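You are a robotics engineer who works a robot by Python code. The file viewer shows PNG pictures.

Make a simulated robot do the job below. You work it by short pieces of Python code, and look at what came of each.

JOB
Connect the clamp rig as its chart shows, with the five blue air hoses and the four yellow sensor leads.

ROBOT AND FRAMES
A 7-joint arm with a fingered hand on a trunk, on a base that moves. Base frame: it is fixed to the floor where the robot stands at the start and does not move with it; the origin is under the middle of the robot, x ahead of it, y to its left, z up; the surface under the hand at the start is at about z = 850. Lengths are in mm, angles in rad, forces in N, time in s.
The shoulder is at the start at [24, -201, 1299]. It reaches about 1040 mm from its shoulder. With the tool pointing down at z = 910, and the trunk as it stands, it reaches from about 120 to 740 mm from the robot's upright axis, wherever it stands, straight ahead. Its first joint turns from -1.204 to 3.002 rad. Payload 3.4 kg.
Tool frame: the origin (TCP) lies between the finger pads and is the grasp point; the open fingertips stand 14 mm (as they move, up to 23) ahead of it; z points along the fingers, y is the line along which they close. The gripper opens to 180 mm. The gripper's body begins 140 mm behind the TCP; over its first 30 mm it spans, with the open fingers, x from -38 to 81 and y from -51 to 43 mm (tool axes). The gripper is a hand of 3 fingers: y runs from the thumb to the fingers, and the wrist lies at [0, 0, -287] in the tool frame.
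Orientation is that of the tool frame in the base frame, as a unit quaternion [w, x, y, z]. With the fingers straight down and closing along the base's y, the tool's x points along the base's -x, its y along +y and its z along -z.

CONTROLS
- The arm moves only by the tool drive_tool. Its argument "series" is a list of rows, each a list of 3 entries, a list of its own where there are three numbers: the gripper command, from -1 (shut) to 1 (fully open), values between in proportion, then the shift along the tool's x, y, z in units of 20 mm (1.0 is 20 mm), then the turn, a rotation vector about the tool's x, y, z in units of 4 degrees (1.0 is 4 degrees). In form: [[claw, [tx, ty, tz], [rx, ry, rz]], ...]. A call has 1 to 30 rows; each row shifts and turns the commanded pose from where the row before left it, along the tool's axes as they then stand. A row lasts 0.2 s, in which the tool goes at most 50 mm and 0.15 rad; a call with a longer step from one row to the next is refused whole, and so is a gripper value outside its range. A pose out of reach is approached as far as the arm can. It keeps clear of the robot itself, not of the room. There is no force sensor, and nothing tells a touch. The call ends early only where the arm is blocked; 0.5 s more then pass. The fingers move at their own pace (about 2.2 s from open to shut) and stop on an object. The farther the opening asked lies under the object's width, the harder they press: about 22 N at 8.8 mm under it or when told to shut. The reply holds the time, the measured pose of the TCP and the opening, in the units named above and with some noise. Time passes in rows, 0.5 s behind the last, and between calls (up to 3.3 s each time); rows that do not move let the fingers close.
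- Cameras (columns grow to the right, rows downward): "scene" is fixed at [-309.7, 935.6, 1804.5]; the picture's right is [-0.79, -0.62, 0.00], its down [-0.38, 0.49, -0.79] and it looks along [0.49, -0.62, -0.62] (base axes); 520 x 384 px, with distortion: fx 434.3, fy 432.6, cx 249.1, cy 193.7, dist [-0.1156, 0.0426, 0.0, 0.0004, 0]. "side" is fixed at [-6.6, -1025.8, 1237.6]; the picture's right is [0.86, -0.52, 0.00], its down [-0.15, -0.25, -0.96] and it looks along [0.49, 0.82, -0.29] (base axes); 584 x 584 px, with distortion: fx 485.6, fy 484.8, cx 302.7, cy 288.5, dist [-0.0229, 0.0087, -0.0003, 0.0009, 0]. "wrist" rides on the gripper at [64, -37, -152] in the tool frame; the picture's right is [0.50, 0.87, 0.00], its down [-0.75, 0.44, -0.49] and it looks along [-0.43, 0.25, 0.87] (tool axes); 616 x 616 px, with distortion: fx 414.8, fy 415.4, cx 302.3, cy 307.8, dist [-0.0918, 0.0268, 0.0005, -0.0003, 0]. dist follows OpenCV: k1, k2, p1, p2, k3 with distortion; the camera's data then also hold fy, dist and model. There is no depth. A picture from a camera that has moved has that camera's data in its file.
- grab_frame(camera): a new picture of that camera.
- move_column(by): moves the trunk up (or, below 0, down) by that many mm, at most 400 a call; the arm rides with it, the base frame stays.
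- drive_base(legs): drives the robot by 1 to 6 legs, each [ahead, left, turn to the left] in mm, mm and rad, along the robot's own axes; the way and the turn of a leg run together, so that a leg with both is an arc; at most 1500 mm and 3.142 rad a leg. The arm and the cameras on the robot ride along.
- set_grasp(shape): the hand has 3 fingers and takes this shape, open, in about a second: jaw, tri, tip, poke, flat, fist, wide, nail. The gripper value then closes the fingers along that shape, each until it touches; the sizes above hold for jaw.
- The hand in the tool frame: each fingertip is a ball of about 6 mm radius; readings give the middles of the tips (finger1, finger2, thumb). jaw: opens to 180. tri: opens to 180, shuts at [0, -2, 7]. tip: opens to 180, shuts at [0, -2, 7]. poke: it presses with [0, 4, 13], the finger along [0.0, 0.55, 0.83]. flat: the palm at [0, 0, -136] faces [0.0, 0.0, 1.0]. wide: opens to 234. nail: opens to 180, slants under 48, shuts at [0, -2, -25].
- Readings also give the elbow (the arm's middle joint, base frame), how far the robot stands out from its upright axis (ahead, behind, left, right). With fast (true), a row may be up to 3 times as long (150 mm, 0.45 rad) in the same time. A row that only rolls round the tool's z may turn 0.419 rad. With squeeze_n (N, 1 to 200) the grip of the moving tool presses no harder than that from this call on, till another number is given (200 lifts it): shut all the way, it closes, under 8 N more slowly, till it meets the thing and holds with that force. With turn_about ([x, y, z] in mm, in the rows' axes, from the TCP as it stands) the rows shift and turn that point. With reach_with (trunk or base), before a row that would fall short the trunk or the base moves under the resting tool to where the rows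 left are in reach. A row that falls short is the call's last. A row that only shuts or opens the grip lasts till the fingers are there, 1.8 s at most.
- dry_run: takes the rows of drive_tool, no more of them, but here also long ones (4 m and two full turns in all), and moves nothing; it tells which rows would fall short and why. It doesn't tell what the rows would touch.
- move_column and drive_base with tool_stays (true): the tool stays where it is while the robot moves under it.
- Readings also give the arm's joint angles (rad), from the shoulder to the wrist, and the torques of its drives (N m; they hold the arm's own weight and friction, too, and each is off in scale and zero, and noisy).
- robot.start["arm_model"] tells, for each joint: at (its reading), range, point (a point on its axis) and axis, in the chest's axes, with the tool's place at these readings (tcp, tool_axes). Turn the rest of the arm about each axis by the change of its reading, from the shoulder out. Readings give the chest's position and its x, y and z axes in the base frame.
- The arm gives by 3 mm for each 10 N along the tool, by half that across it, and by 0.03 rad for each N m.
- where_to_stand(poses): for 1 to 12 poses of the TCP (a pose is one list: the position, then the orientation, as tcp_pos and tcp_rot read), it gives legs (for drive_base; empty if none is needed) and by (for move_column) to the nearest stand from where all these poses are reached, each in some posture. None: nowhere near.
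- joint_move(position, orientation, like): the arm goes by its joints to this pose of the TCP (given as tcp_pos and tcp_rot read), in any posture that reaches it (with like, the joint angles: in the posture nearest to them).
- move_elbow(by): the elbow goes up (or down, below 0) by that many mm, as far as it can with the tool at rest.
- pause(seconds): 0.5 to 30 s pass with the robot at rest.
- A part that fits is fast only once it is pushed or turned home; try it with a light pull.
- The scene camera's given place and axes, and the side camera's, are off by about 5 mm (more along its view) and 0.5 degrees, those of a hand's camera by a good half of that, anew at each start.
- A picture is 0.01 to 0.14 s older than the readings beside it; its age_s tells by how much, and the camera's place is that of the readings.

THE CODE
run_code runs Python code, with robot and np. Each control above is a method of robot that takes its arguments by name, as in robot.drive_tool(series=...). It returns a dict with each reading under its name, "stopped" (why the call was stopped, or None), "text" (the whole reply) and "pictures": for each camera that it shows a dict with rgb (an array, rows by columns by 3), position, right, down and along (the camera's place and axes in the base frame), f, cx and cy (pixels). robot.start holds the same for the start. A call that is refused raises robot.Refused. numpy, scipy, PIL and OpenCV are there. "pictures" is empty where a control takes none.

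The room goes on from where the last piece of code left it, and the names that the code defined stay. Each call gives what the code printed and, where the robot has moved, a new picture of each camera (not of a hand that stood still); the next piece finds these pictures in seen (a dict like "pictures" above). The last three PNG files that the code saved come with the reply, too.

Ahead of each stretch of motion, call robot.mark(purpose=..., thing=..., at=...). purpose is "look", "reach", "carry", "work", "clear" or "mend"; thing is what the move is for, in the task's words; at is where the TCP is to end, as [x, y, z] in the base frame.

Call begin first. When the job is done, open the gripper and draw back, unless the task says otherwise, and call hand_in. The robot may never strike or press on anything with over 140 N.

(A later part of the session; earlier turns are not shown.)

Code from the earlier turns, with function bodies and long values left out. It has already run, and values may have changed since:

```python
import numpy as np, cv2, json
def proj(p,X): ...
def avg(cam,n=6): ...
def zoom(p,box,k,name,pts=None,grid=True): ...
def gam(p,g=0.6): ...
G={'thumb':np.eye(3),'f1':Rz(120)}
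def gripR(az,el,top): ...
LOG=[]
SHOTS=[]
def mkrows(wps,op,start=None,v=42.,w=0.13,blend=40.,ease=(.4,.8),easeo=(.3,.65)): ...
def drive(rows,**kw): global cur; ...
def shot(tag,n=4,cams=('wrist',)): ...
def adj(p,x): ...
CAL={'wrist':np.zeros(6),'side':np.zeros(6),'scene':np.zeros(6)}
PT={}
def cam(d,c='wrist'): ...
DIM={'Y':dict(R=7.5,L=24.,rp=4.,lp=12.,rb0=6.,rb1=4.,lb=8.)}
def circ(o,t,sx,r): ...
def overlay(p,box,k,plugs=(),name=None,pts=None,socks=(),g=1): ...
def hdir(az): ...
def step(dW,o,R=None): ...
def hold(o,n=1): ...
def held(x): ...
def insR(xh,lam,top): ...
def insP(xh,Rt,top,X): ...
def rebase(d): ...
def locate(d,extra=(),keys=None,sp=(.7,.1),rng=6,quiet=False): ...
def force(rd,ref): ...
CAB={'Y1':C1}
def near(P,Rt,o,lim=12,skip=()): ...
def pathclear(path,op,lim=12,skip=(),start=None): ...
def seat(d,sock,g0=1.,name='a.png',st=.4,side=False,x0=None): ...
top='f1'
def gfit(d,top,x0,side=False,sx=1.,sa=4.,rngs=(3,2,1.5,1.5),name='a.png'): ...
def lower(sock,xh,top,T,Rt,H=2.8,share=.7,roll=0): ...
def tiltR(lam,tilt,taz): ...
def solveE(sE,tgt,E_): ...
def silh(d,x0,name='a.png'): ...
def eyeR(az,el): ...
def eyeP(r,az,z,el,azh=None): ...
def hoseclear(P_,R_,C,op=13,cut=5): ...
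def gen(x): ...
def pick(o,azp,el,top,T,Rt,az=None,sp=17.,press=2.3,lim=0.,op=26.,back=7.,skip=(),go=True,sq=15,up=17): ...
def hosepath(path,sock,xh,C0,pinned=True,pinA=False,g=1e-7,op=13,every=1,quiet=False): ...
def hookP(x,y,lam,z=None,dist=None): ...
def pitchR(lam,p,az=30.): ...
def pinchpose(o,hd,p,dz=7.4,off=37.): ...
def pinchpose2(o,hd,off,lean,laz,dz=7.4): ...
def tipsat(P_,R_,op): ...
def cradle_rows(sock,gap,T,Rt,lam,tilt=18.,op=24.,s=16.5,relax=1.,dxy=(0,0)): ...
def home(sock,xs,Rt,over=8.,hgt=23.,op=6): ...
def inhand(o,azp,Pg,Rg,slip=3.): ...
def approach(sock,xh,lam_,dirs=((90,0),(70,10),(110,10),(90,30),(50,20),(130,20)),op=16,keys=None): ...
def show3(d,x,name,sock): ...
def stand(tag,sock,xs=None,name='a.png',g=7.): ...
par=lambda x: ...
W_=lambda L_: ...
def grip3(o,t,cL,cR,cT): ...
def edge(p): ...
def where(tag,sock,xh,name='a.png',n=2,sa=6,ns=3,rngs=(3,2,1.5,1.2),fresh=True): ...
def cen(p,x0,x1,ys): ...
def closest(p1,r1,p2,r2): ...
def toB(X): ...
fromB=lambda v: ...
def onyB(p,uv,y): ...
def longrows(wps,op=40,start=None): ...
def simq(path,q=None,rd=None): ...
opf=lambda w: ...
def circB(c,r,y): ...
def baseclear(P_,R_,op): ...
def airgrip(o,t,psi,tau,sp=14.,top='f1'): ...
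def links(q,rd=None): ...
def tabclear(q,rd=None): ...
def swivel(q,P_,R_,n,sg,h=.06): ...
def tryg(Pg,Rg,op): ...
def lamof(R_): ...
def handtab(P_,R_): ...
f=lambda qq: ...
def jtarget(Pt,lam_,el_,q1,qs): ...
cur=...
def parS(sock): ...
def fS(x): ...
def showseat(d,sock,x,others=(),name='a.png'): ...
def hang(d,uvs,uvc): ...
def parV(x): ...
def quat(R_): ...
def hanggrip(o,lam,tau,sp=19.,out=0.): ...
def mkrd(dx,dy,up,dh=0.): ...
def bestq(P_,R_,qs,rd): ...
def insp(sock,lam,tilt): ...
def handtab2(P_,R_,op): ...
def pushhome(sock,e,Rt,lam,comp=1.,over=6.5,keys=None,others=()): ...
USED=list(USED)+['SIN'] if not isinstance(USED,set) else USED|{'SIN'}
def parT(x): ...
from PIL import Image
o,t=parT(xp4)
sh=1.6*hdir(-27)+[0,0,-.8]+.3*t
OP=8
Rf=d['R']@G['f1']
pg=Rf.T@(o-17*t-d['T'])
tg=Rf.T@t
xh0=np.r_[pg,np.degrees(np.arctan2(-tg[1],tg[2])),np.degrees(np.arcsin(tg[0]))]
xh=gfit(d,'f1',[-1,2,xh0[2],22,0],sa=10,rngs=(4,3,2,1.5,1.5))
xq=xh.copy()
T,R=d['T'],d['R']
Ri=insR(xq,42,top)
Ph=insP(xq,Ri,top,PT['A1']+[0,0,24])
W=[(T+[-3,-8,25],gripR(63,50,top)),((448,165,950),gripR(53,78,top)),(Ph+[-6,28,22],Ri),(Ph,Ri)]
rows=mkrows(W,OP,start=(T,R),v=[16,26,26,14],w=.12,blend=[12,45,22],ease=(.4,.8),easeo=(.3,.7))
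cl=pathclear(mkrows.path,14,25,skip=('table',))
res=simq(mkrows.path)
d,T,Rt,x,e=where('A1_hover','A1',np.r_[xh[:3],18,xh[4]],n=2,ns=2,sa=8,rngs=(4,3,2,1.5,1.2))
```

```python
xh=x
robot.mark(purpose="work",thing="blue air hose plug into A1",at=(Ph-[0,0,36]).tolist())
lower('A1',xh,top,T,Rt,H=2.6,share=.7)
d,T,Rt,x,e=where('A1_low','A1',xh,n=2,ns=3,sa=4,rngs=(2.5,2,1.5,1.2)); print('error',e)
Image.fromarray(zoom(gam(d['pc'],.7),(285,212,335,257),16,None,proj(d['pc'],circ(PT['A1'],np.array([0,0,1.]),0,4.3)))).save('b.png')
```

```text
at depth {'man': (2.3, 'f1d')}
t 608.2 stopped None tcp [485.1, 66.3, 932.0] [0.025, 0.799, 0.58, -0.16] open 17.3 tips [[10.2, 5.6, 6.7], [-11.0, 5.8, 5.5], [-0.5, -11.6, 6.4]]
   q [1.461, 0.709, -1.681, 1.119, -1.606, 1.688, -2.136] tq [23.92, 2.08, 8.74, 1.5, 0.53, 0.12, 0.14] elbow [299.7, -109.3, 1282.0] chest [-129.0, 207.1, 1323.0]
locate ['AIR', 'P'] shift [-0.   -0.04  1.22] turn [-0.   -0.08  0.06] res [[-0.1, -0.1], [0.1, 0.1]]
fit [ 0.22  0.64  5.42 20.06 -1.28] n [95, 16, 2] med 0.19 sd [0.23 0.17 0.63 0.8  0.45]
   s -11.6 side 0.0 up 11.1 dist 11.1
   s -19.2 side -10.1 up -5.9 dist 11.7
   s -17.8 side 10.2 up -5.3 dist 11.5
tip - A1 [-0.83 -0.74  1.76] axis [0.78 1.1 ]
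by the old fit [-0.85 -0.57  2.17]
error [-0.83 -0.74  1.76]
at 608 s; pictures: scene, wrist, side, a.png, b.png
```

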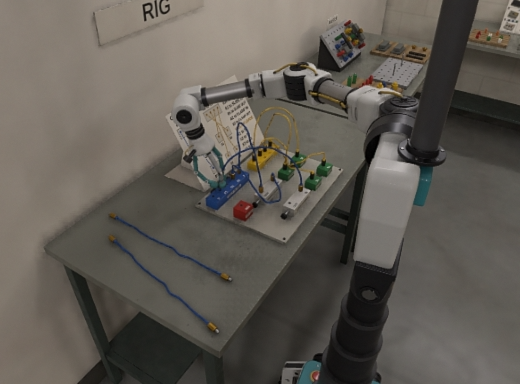

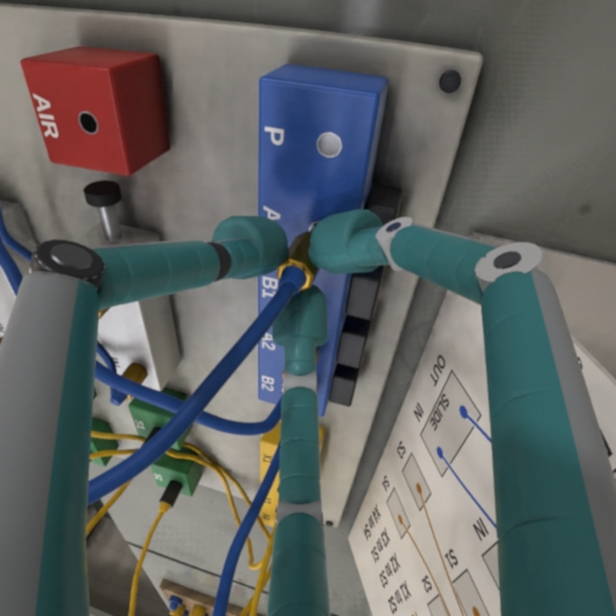

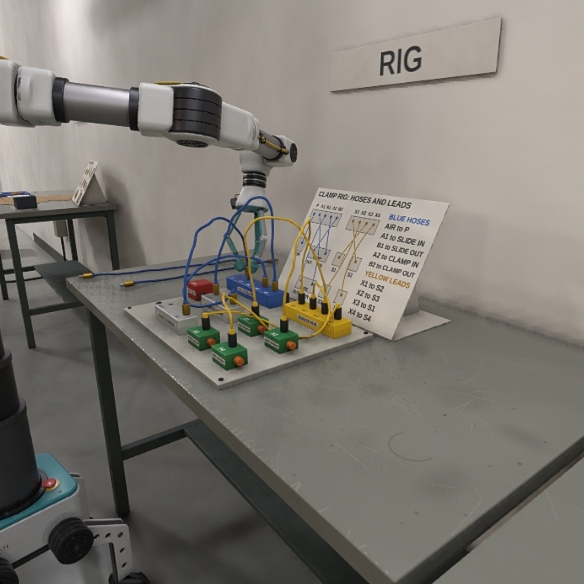

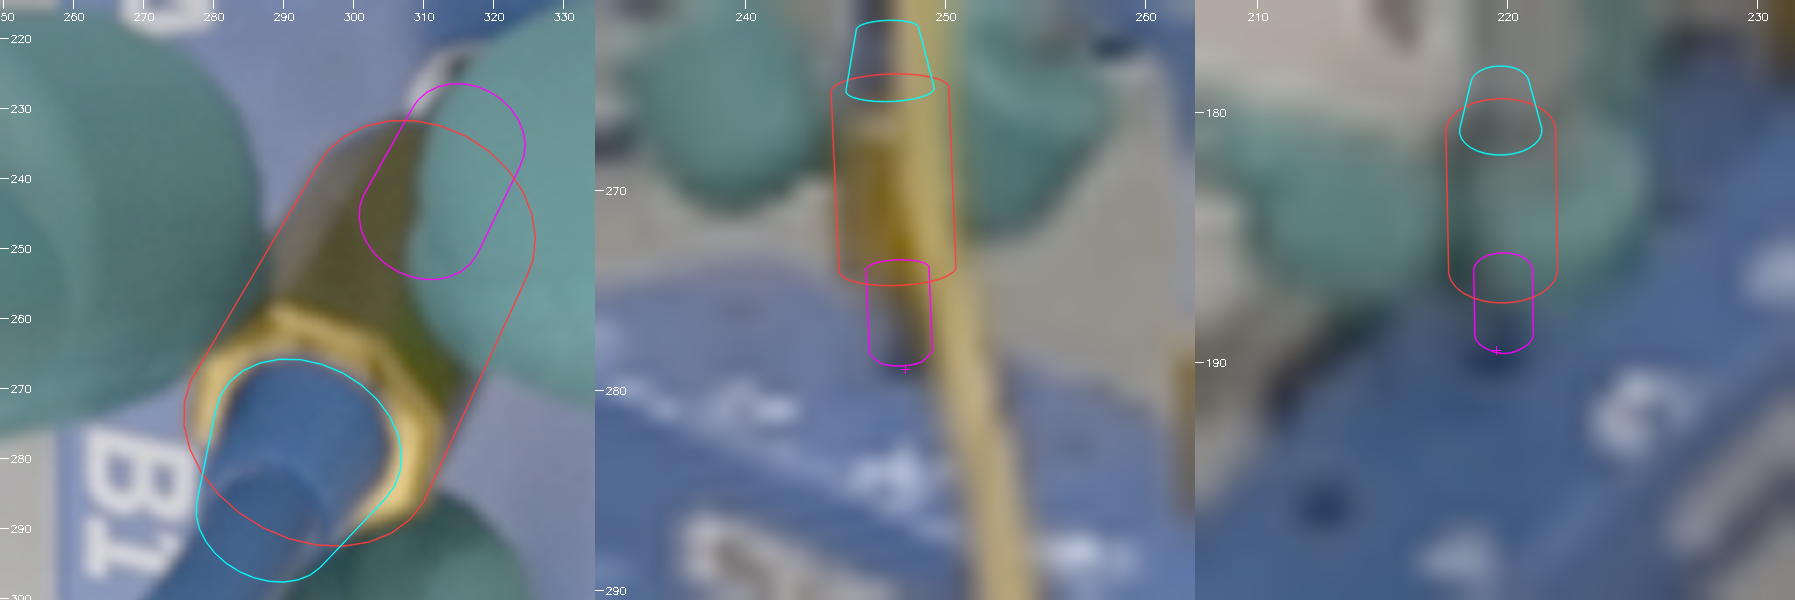

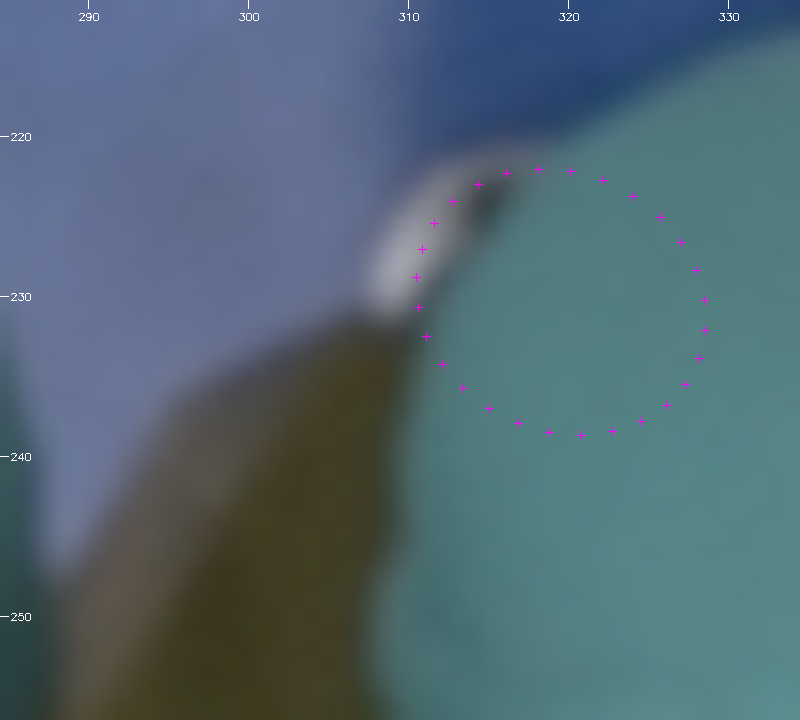

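```python
xh=x; d,T,Rt,ref=pushhome('A1',e,Rt,42,comp=2.,keys=['AIR','P'])
```

```text
t 609.6 stopped None tcp [487.2, 67.1, 928.2] [0.025, 0.799, 0.579, -0.16] open 18.2 tips [[8.6, 4.7, 5.1], [-10.5, 5.4, 5.9], [-0.3, -11.3, 4.9]]
   q [1.454, 0.705, -1.681, 1.108, -1.607, 1.681, -2.14] tq [22.08, 1.78, 7.67, 1.01, 0.32, 0.14, 0.1] elbow [299.0, -108.7, 1280.4] chest [-129.5, 207.3, 1323.0]
F [0.55 0.73 2.71]
t 611.1 stopped None tcp [484.8, 69.2, 917.0] [0.025, 0.799, 0.58, -0.157] open 19.5 tips [[8.8, 5.8, 4.8], [-11.1, 6.2, 6.3], [-0.3, -11.3, 4.9]]
   q [1.438, 0.702, -1.682, 1.096, -1.611, 1.66, -2.149] tq [17.04, 3.33, 4.07, 0.71, -0.45, 0.14, 0.09] elbow [299.1, -105.8, 1273.3] chest [-131.4, 208.4, 1323.2]
F [ 2.06  3.32 10.95]
locate ['AIR', 'P'] shift [ 1.1  -1.1   1.42] turn [-0.05 -0.01  0.01] res [[-0.1, -0.0], [0.1, 0.1]]
[[  8.57   6.74  13.41]
 [  3.07 -12.    17.53]
 [ -9.96   3.95  18.33]]
at 611 s; pictures: scene, wrist, side, a.png
```

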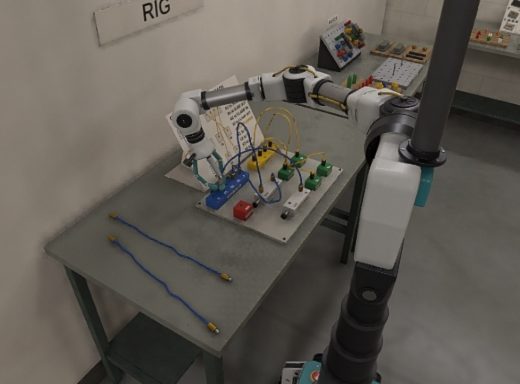

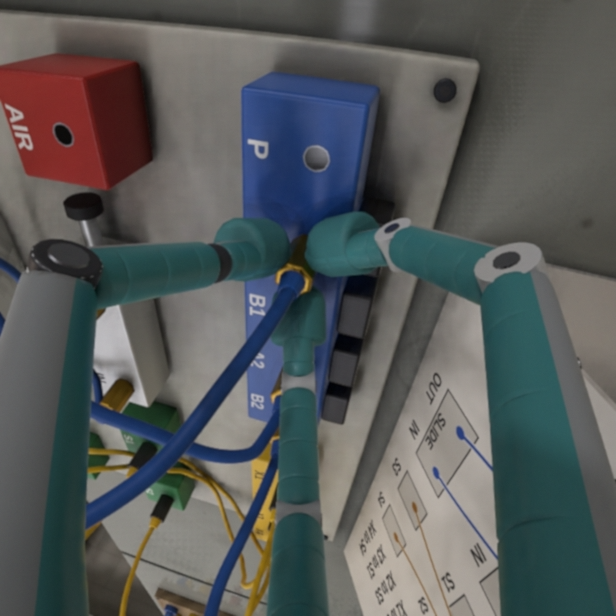

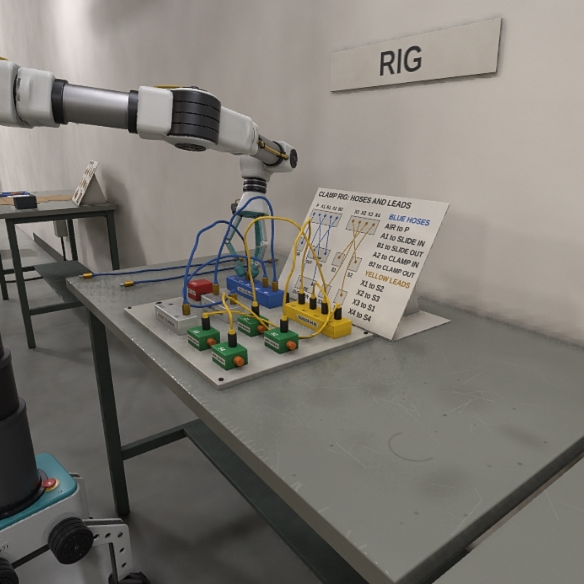

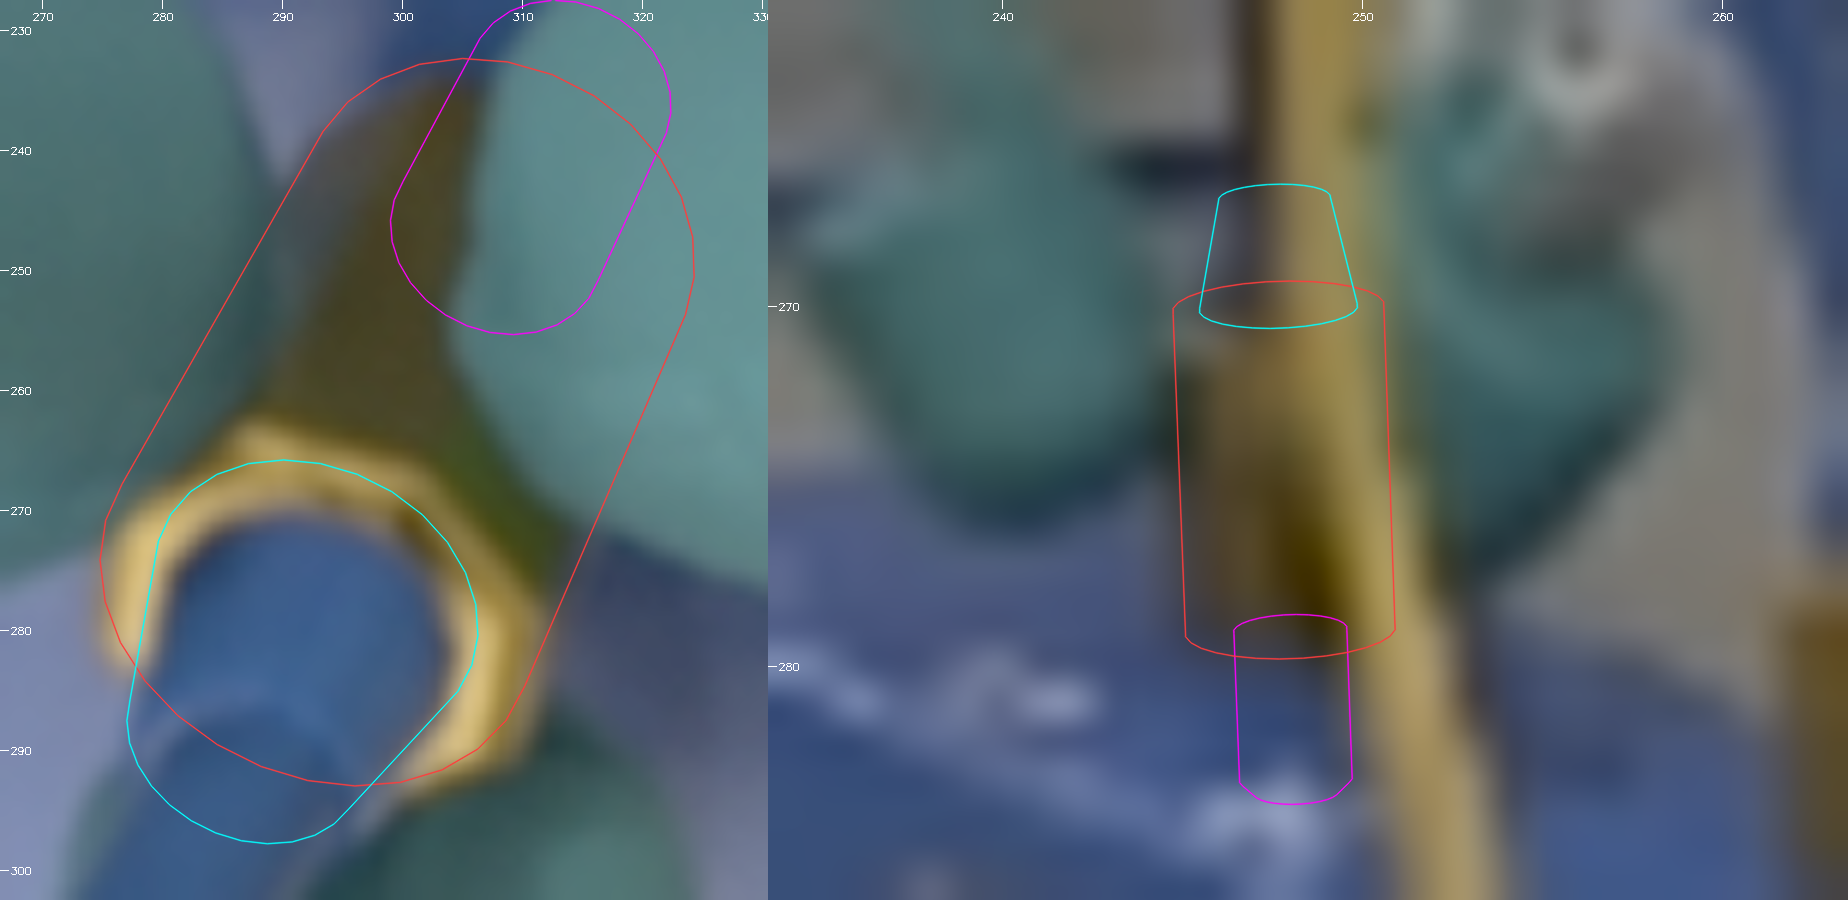

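```python
ps=cam(d,'side')
ps8=adj(avg('side',8)[0],CAL['side'])
overlay(ps8,(238,262,285,298),30,[(*parS(k)([0]*5),DIM['B']) for k in('A1','A2','B2')],'a.png',g=.7)
for i,l in enumerate(LOG[-16:]): print(i,l['time_s'],l['tcp_pos'],l['opening'],l['fingertips'],l['joint torques'])
sS=[s for s in SHOTS if s['tag']=='SIN_home'][0]; showseat(sS,'SIN',[0]*5,name='b.png')
```

```text
0 577.4 [265.5, -104.3, 954.8] 15.8 [[7.7, 5.0, 6.0], [-11.3, 5.0, 7.7], [0.4, -12.2, 6.0]] [10.18, 9.1, 9.78, 1.24, 0.84, -0.43, 0.08]
1 582.3 [265.8, -107.7, 931.4] 15.8 [[8.8, 5.7, 6.0], [-10.3, 5.8, 6.0], [0.4, -12.2, 6.0]] [10.7, 9.83, 9.99, 1.47, 0.85, -0.28, 0.12]
2 584.7 [265.6, -105.0, 932.1] 15.7 [[8.8, 5.7, 6.0], [-10.1, 5.2, 5.4], [0.4, -12.2, 6.0]] [11.83, 8.68, 10.0, 1.45, 0.78, -0.21, 0.06]
3 586.2 [265.6, -106.2, 926.5] 16.2 [[8.8, 5.7, 6.0], [-10.5, 6.3, 6.1], [-0.2, -10.8, 5.9]] [9.86, 7.89, 9.22, 2.5, 0.65, -0.62, 0.14]
4 587.8 [266.0, -106.3, 916.8] 16.9 [[8.5, 5.2, 5.0], [-9.8, 3.9, 4.9], [-0.2, -10.8, 5.9]] [7.17, 7.26, 6.1, 1.2, 0.0, -0.45, 0.14]
5 588.9 [265.9, -105.9, 916.4] 17.1 [[8.5, 5.2, 5.0], [-9.8, 3.9, 4.9], [0.8, -11.0, 4.6]] [5.87, 6.17, 4.75, 1.68, -0.14, -0.55, 0.12]
6 591.5 [254.2, -115.2, 947.1] 30.9 [[18.4, 10.1, 6.9], [-18.1, 11.0, 6.5], [0.5, -20.9, 6.4]] [10.17, 10.05, 10.05, 2.0, 0.77, -0.13, 0.06]
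7 595.0 [184.8, 170.1, 1036.2] 31.2 [[18.4, 10.1, 6.9], [-18.1, 11.0, 6.5], [0.5, -20.9, 6.4]] [16.59, 2.15, 9.72, 1.71, 0.52, -0.27, 0.13]
8 597.1 [362.6, 158.7, 1037.4] 31.2 [[18.4, 10.1, 6.9], [-18.1, 11.0, 6.5], [0.5, -20.9, 6.4]] [16.44, 2.22, 9.51, 1.34, 0.58, -0.32, 0.09]
9 599.9 [419.1, 214.2, 907.9] 25.2 [[17.3, 8.8, 7.4], [-17.2, 10.1, 6.9], [-0.7, -19.2, 8.2]] [13.61, 7.23, 8.93, 4.65, 0.61, -0.78, 0.15]
10 601.5 [427.1, 235.3, 869.0] 25.2 [[17.3, 8.8, 7.4], [-17.2, 10.1, 6.9], [-0.2, -18.7, 7.2]] [13.71, 6.79, 7.59, 2.79, 0.39, -0.16, 0.08]
11 603.1 [430.4, 233.1, 866.5] 17.8 [[11.0, 6.4, 5.8], [-11.0, 7.1, 6.5], [-0.5, -11.6, 6.4]] [14.14, 7.6, 8.32, 4.21, 0.49, -0.39, 0.2]
12 607.0 [485.1, 68.7, 953.5] 17.3 [[10.2, 5.6, 6.7], [-11.0, 5.8, 5.5], [-0.5, -11.6, 6.4]] [24.54, 1.87, 9.27, 1.62, 0.68, 0.28, 0.08]
13 608.2 [485.1, 66.3, 932.0] 17.3 [[10.2, 5.6, 6.7], [-11.0, 5.8, 5.5], [-0.5, -11.6, 6.4]] [23.92, 2.08, 8.74, 1.5, 0.53, 0.12, 0.14]
14 609.6 [487.2, 67.1, 928.2] 18.2 [[8.6, 4.7, 5.1], [-10.5, 5.4, 5.9], [-0.3, -11.3, 4.9]] [22.08, 1.78, 7.67, 1.01, 0.32, 0.14, 0.1]
15 611.1 [484.8, 69.2, 917.0] 19.5 [[8.8, 5.8, 4.8], [-11.1, 6.2, 6.3], [-0.3, -11.3, 4.9]] [17.04, 3.33, 4.07, 0.71, -0.45, 0.14, 0.09]
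at 611 s; pictures: a.png, b.png
```

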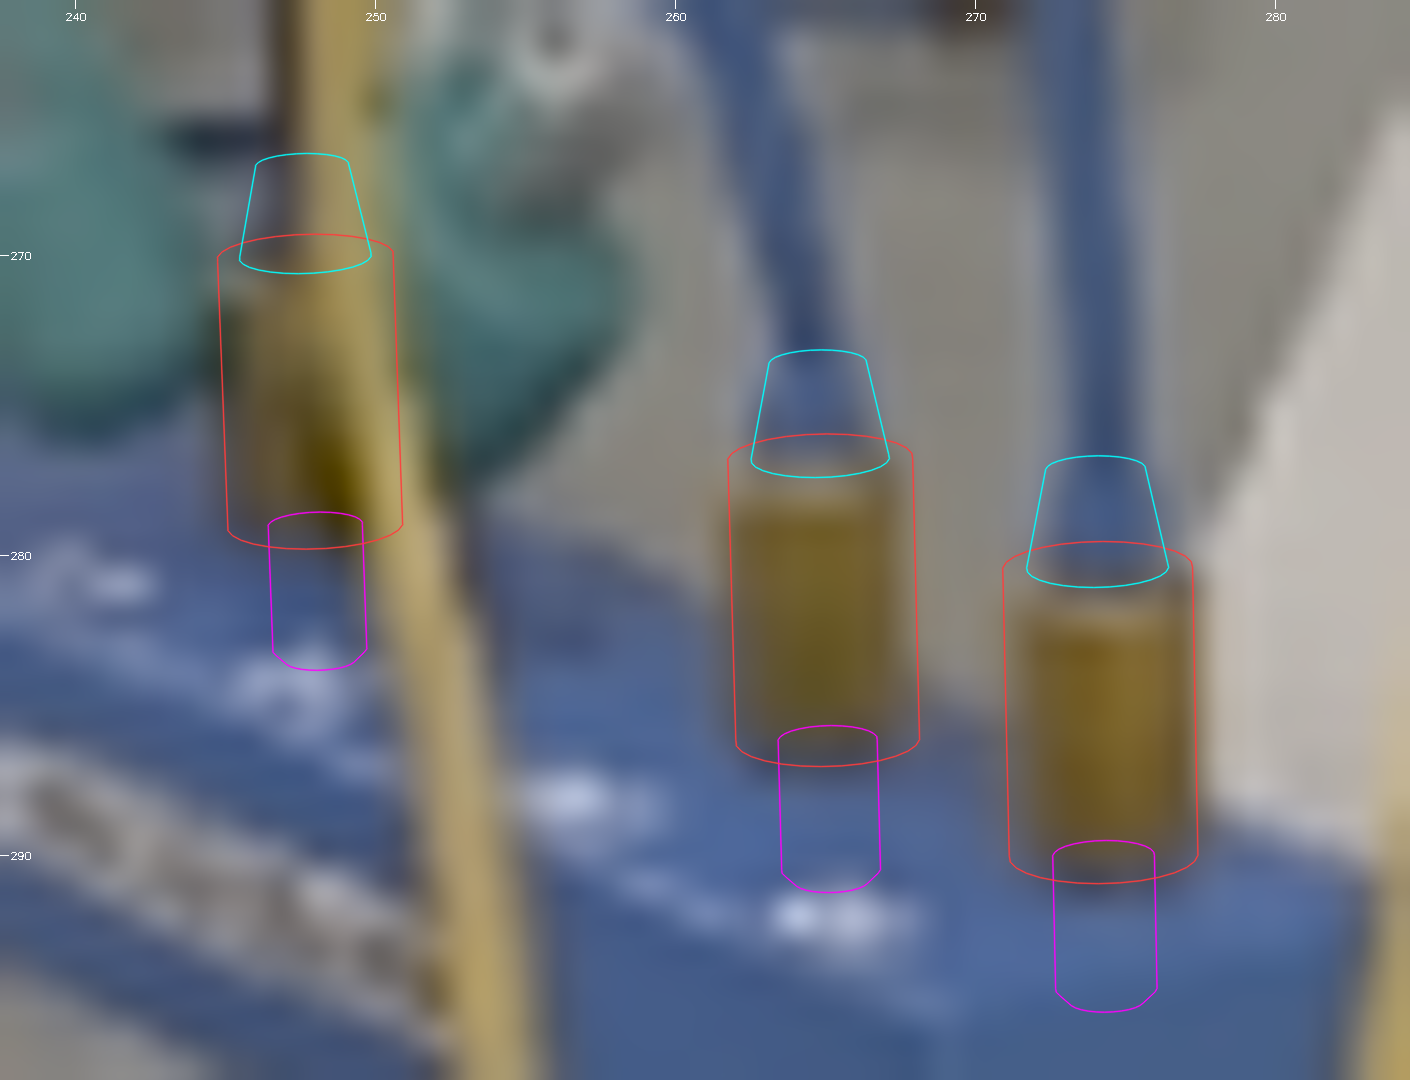

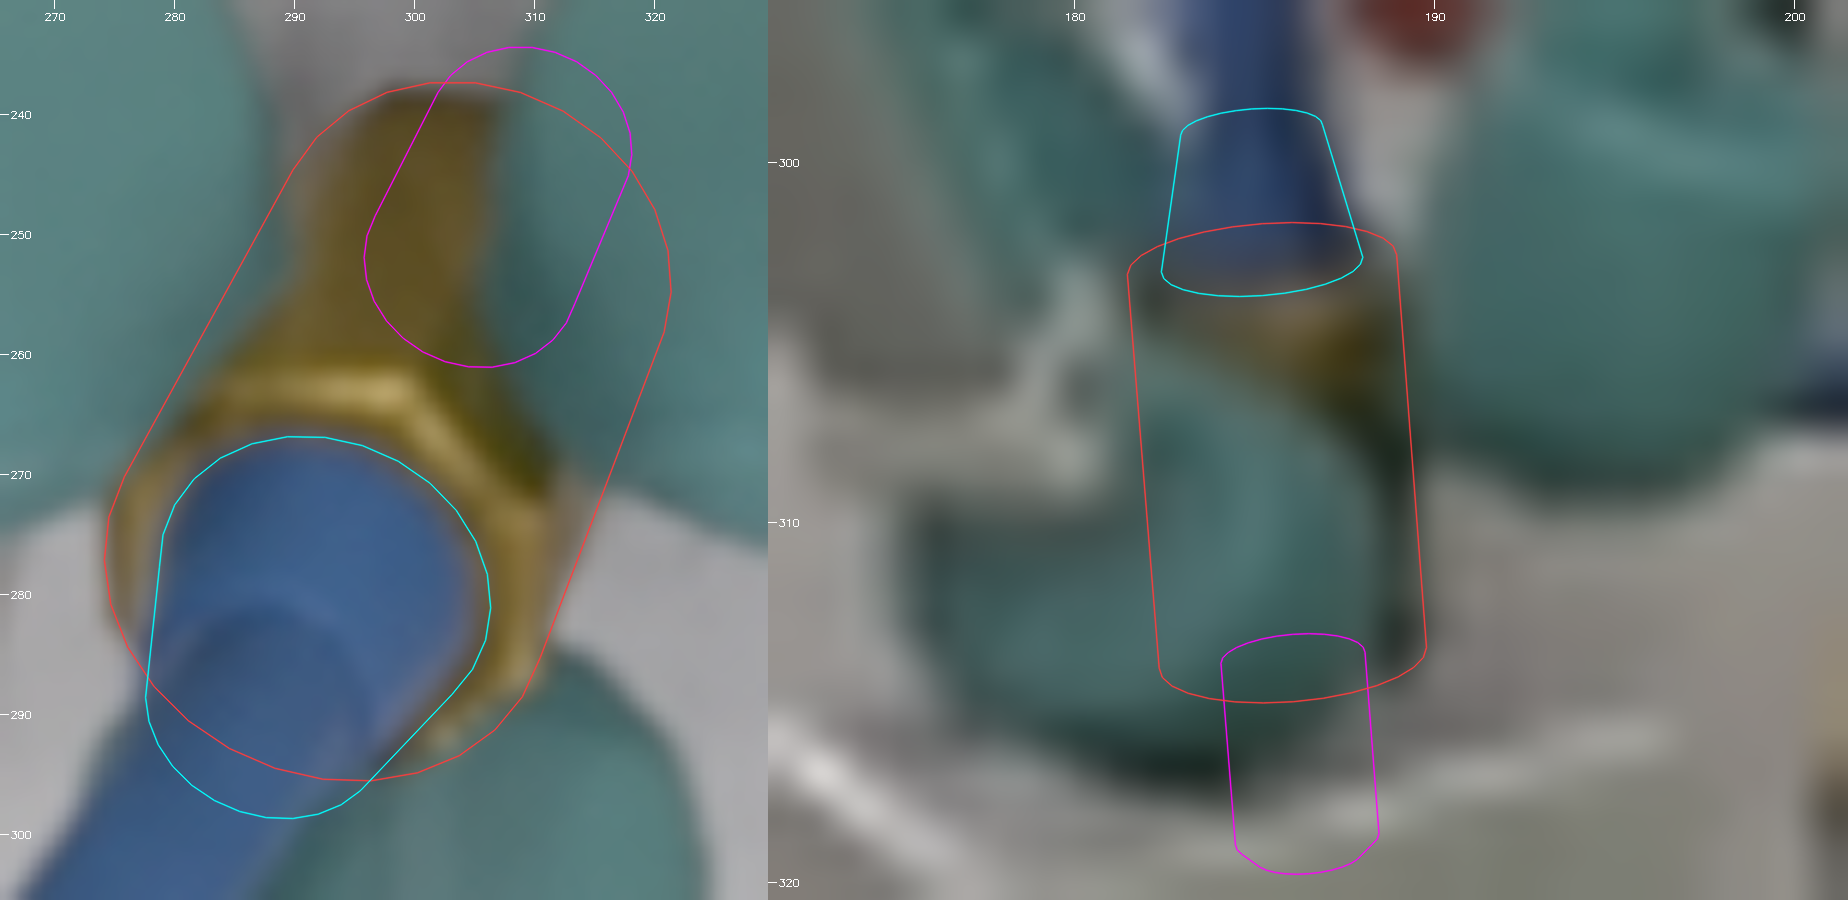

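```python
sh=hdir(65)*1.2
drive([step(sh*.6+[0,0,-1.7],OP,Rt),step(sh*.4+[0,0,-1.8],OP,Rt)]); print('F',force(cur,ref))
d=rebase(shot('A1_home2',6,('wrist','side'))); T,Rt,pc=locate(d,keys=['AIR','P']); print(T+np.array(cur['fingertips'])@Rt.T-PT['A1']); showseat(d,'A1',[0]*5)
print(seat(d,'A1',name=None,st=1.5))
```

```text
t 611.7 stopped None tcp [486.6, 67.5, 916.1] [0.025, 0.799, 0.579, -0.158] open 19.6 tips [[7.4, 5.0, 4.5], [-11.5, 5.3, 5.1], [-0.3, -11.3, 4.9]]
   q [1.436, 0.696, -1.682, 1.089, -1.613, 1.66, -2.149] tq [14.74, 2.21, 3.32, 0.71, -0.39, -0.71, 0.05] elbow [297.9, -106.5, 1272.5] chest [-132.3, 209.5, 1323.1]
F [ 1.49  1.67 15.89]
locate ['AIR', 'P'] shift [-0.19 -0.04  0.76] turn [-0.   -0.06  0.03] res [[-0.1, -0.1], [0.0, 0.1]]
[[  7.51   6.53  13.54]
 [  2.38 -11.05  18.24]
 [ -9.95   4.72  17.66]]
fit [ 0.28 -0.71  1.03 -0.08 -0.18] n [85] med 0.32 sd [0.63 0.57 0.78 0.22 0.34]
[ 0.28 -0.71  1.03 -0.08 -0.18]
at 612 s; pictures: scene, wrist, side, a.png
```

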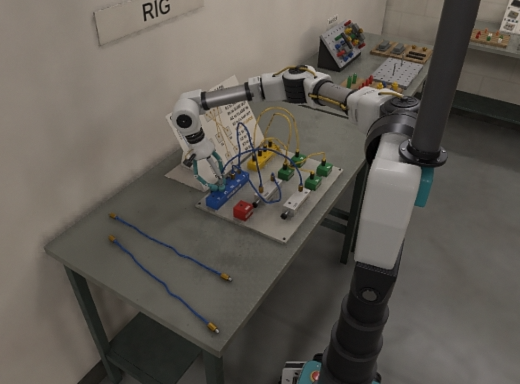

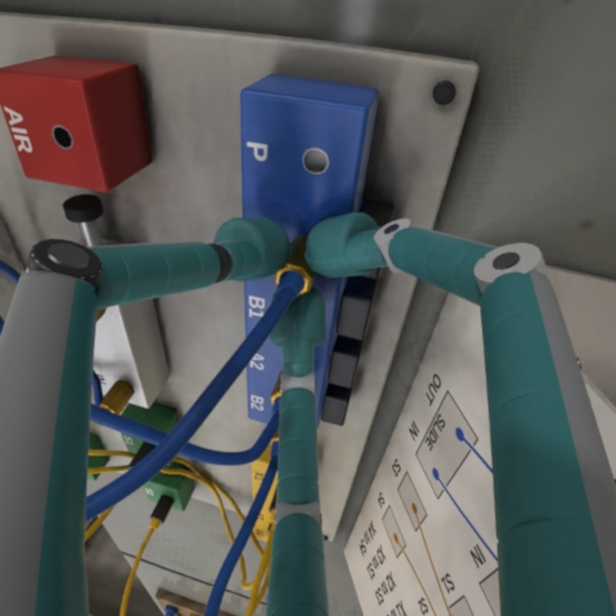

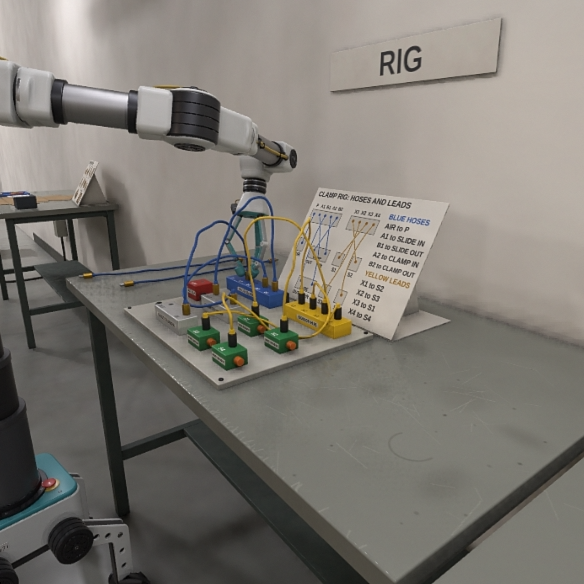

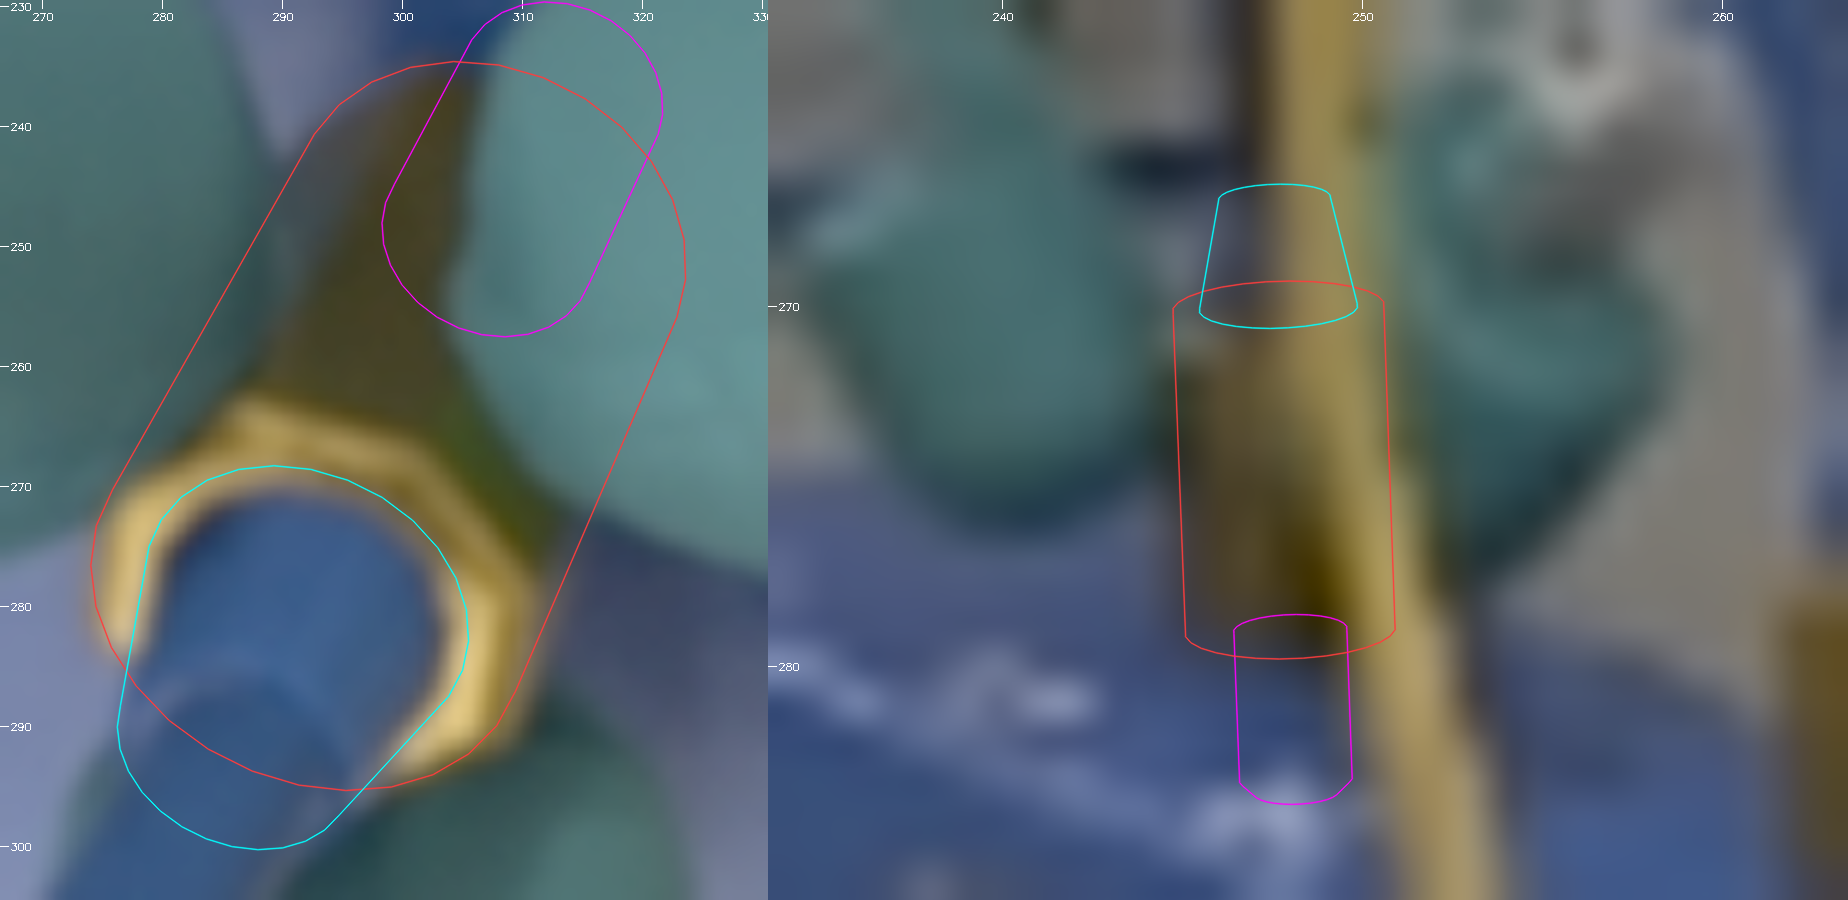

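```python
USED=USED|{'A1'}
drive([step([0,0,6.],OP,Rt),step([0,0,6.],OP,Rt)]); print('F',force(cur,ref))
d=rebase(shot('A1_pull',6,('wrist','side','scene'))); T,Rt,pc=locate(d,keys=['AIR','P']); print(T+np.array(cur['fingertips'])@Rt.T-PT['A1']); showseat(d,'A1',[0]*5)
print(seat(d,'A1',name=None,st=1.5))
ps,pc_=cam(d,'side'),cam(d,'scene')
Image.fromarray(np.hstack([zoom(gam(pc_,.65),(195,110,310,230),8,None),zoom(gam(ps,.8),(170,185,290,305),8,None)])).save('b.png')
```

```text
t 612.4 stopped None tcp [486.1, 68.6, 918.0] [0.025, 0.799, 0.579, -0.16] open 19.5 tips [[9.3, 5.6, 4.9], [-11.6, 5.8, 6.3], [-0.3, -11.3, 4.9]]
   q [1.44, 0.7, -1.682, 1.098, -1.611, 1.665, -2.145] tq [25.71, 4.15, 8.51, 0.42, 0.08, 1.21, 0.13] elbow [299.5, -107.4, 1279.3] chest [-129.1, 208.2, 1321.9]
F [ 0.48  3.51 -4.31]
locate ['AIR', 'P'] shift [ 0.14 -0.89  0.81] turn [-0.04 -0.03  0.02] res [[-0.0, -0.0], [0.0, 0.1]]
[[  8.25   7.43  13.98]
 [  2.31 -12.13  18.58]
 [-10.19   4.16  19.17]]
fit [ 0.67 -1.19  1.69 -0.1  -0.2 ] n [86] med 0.31 sd [0.62 0.52 0.74 0.2  0.34]
[ 0.67 -1.19  1.69 -0.1  -0.2 ]
at 613 s; pictures: scene, wrist, side, a.png, b.png
```

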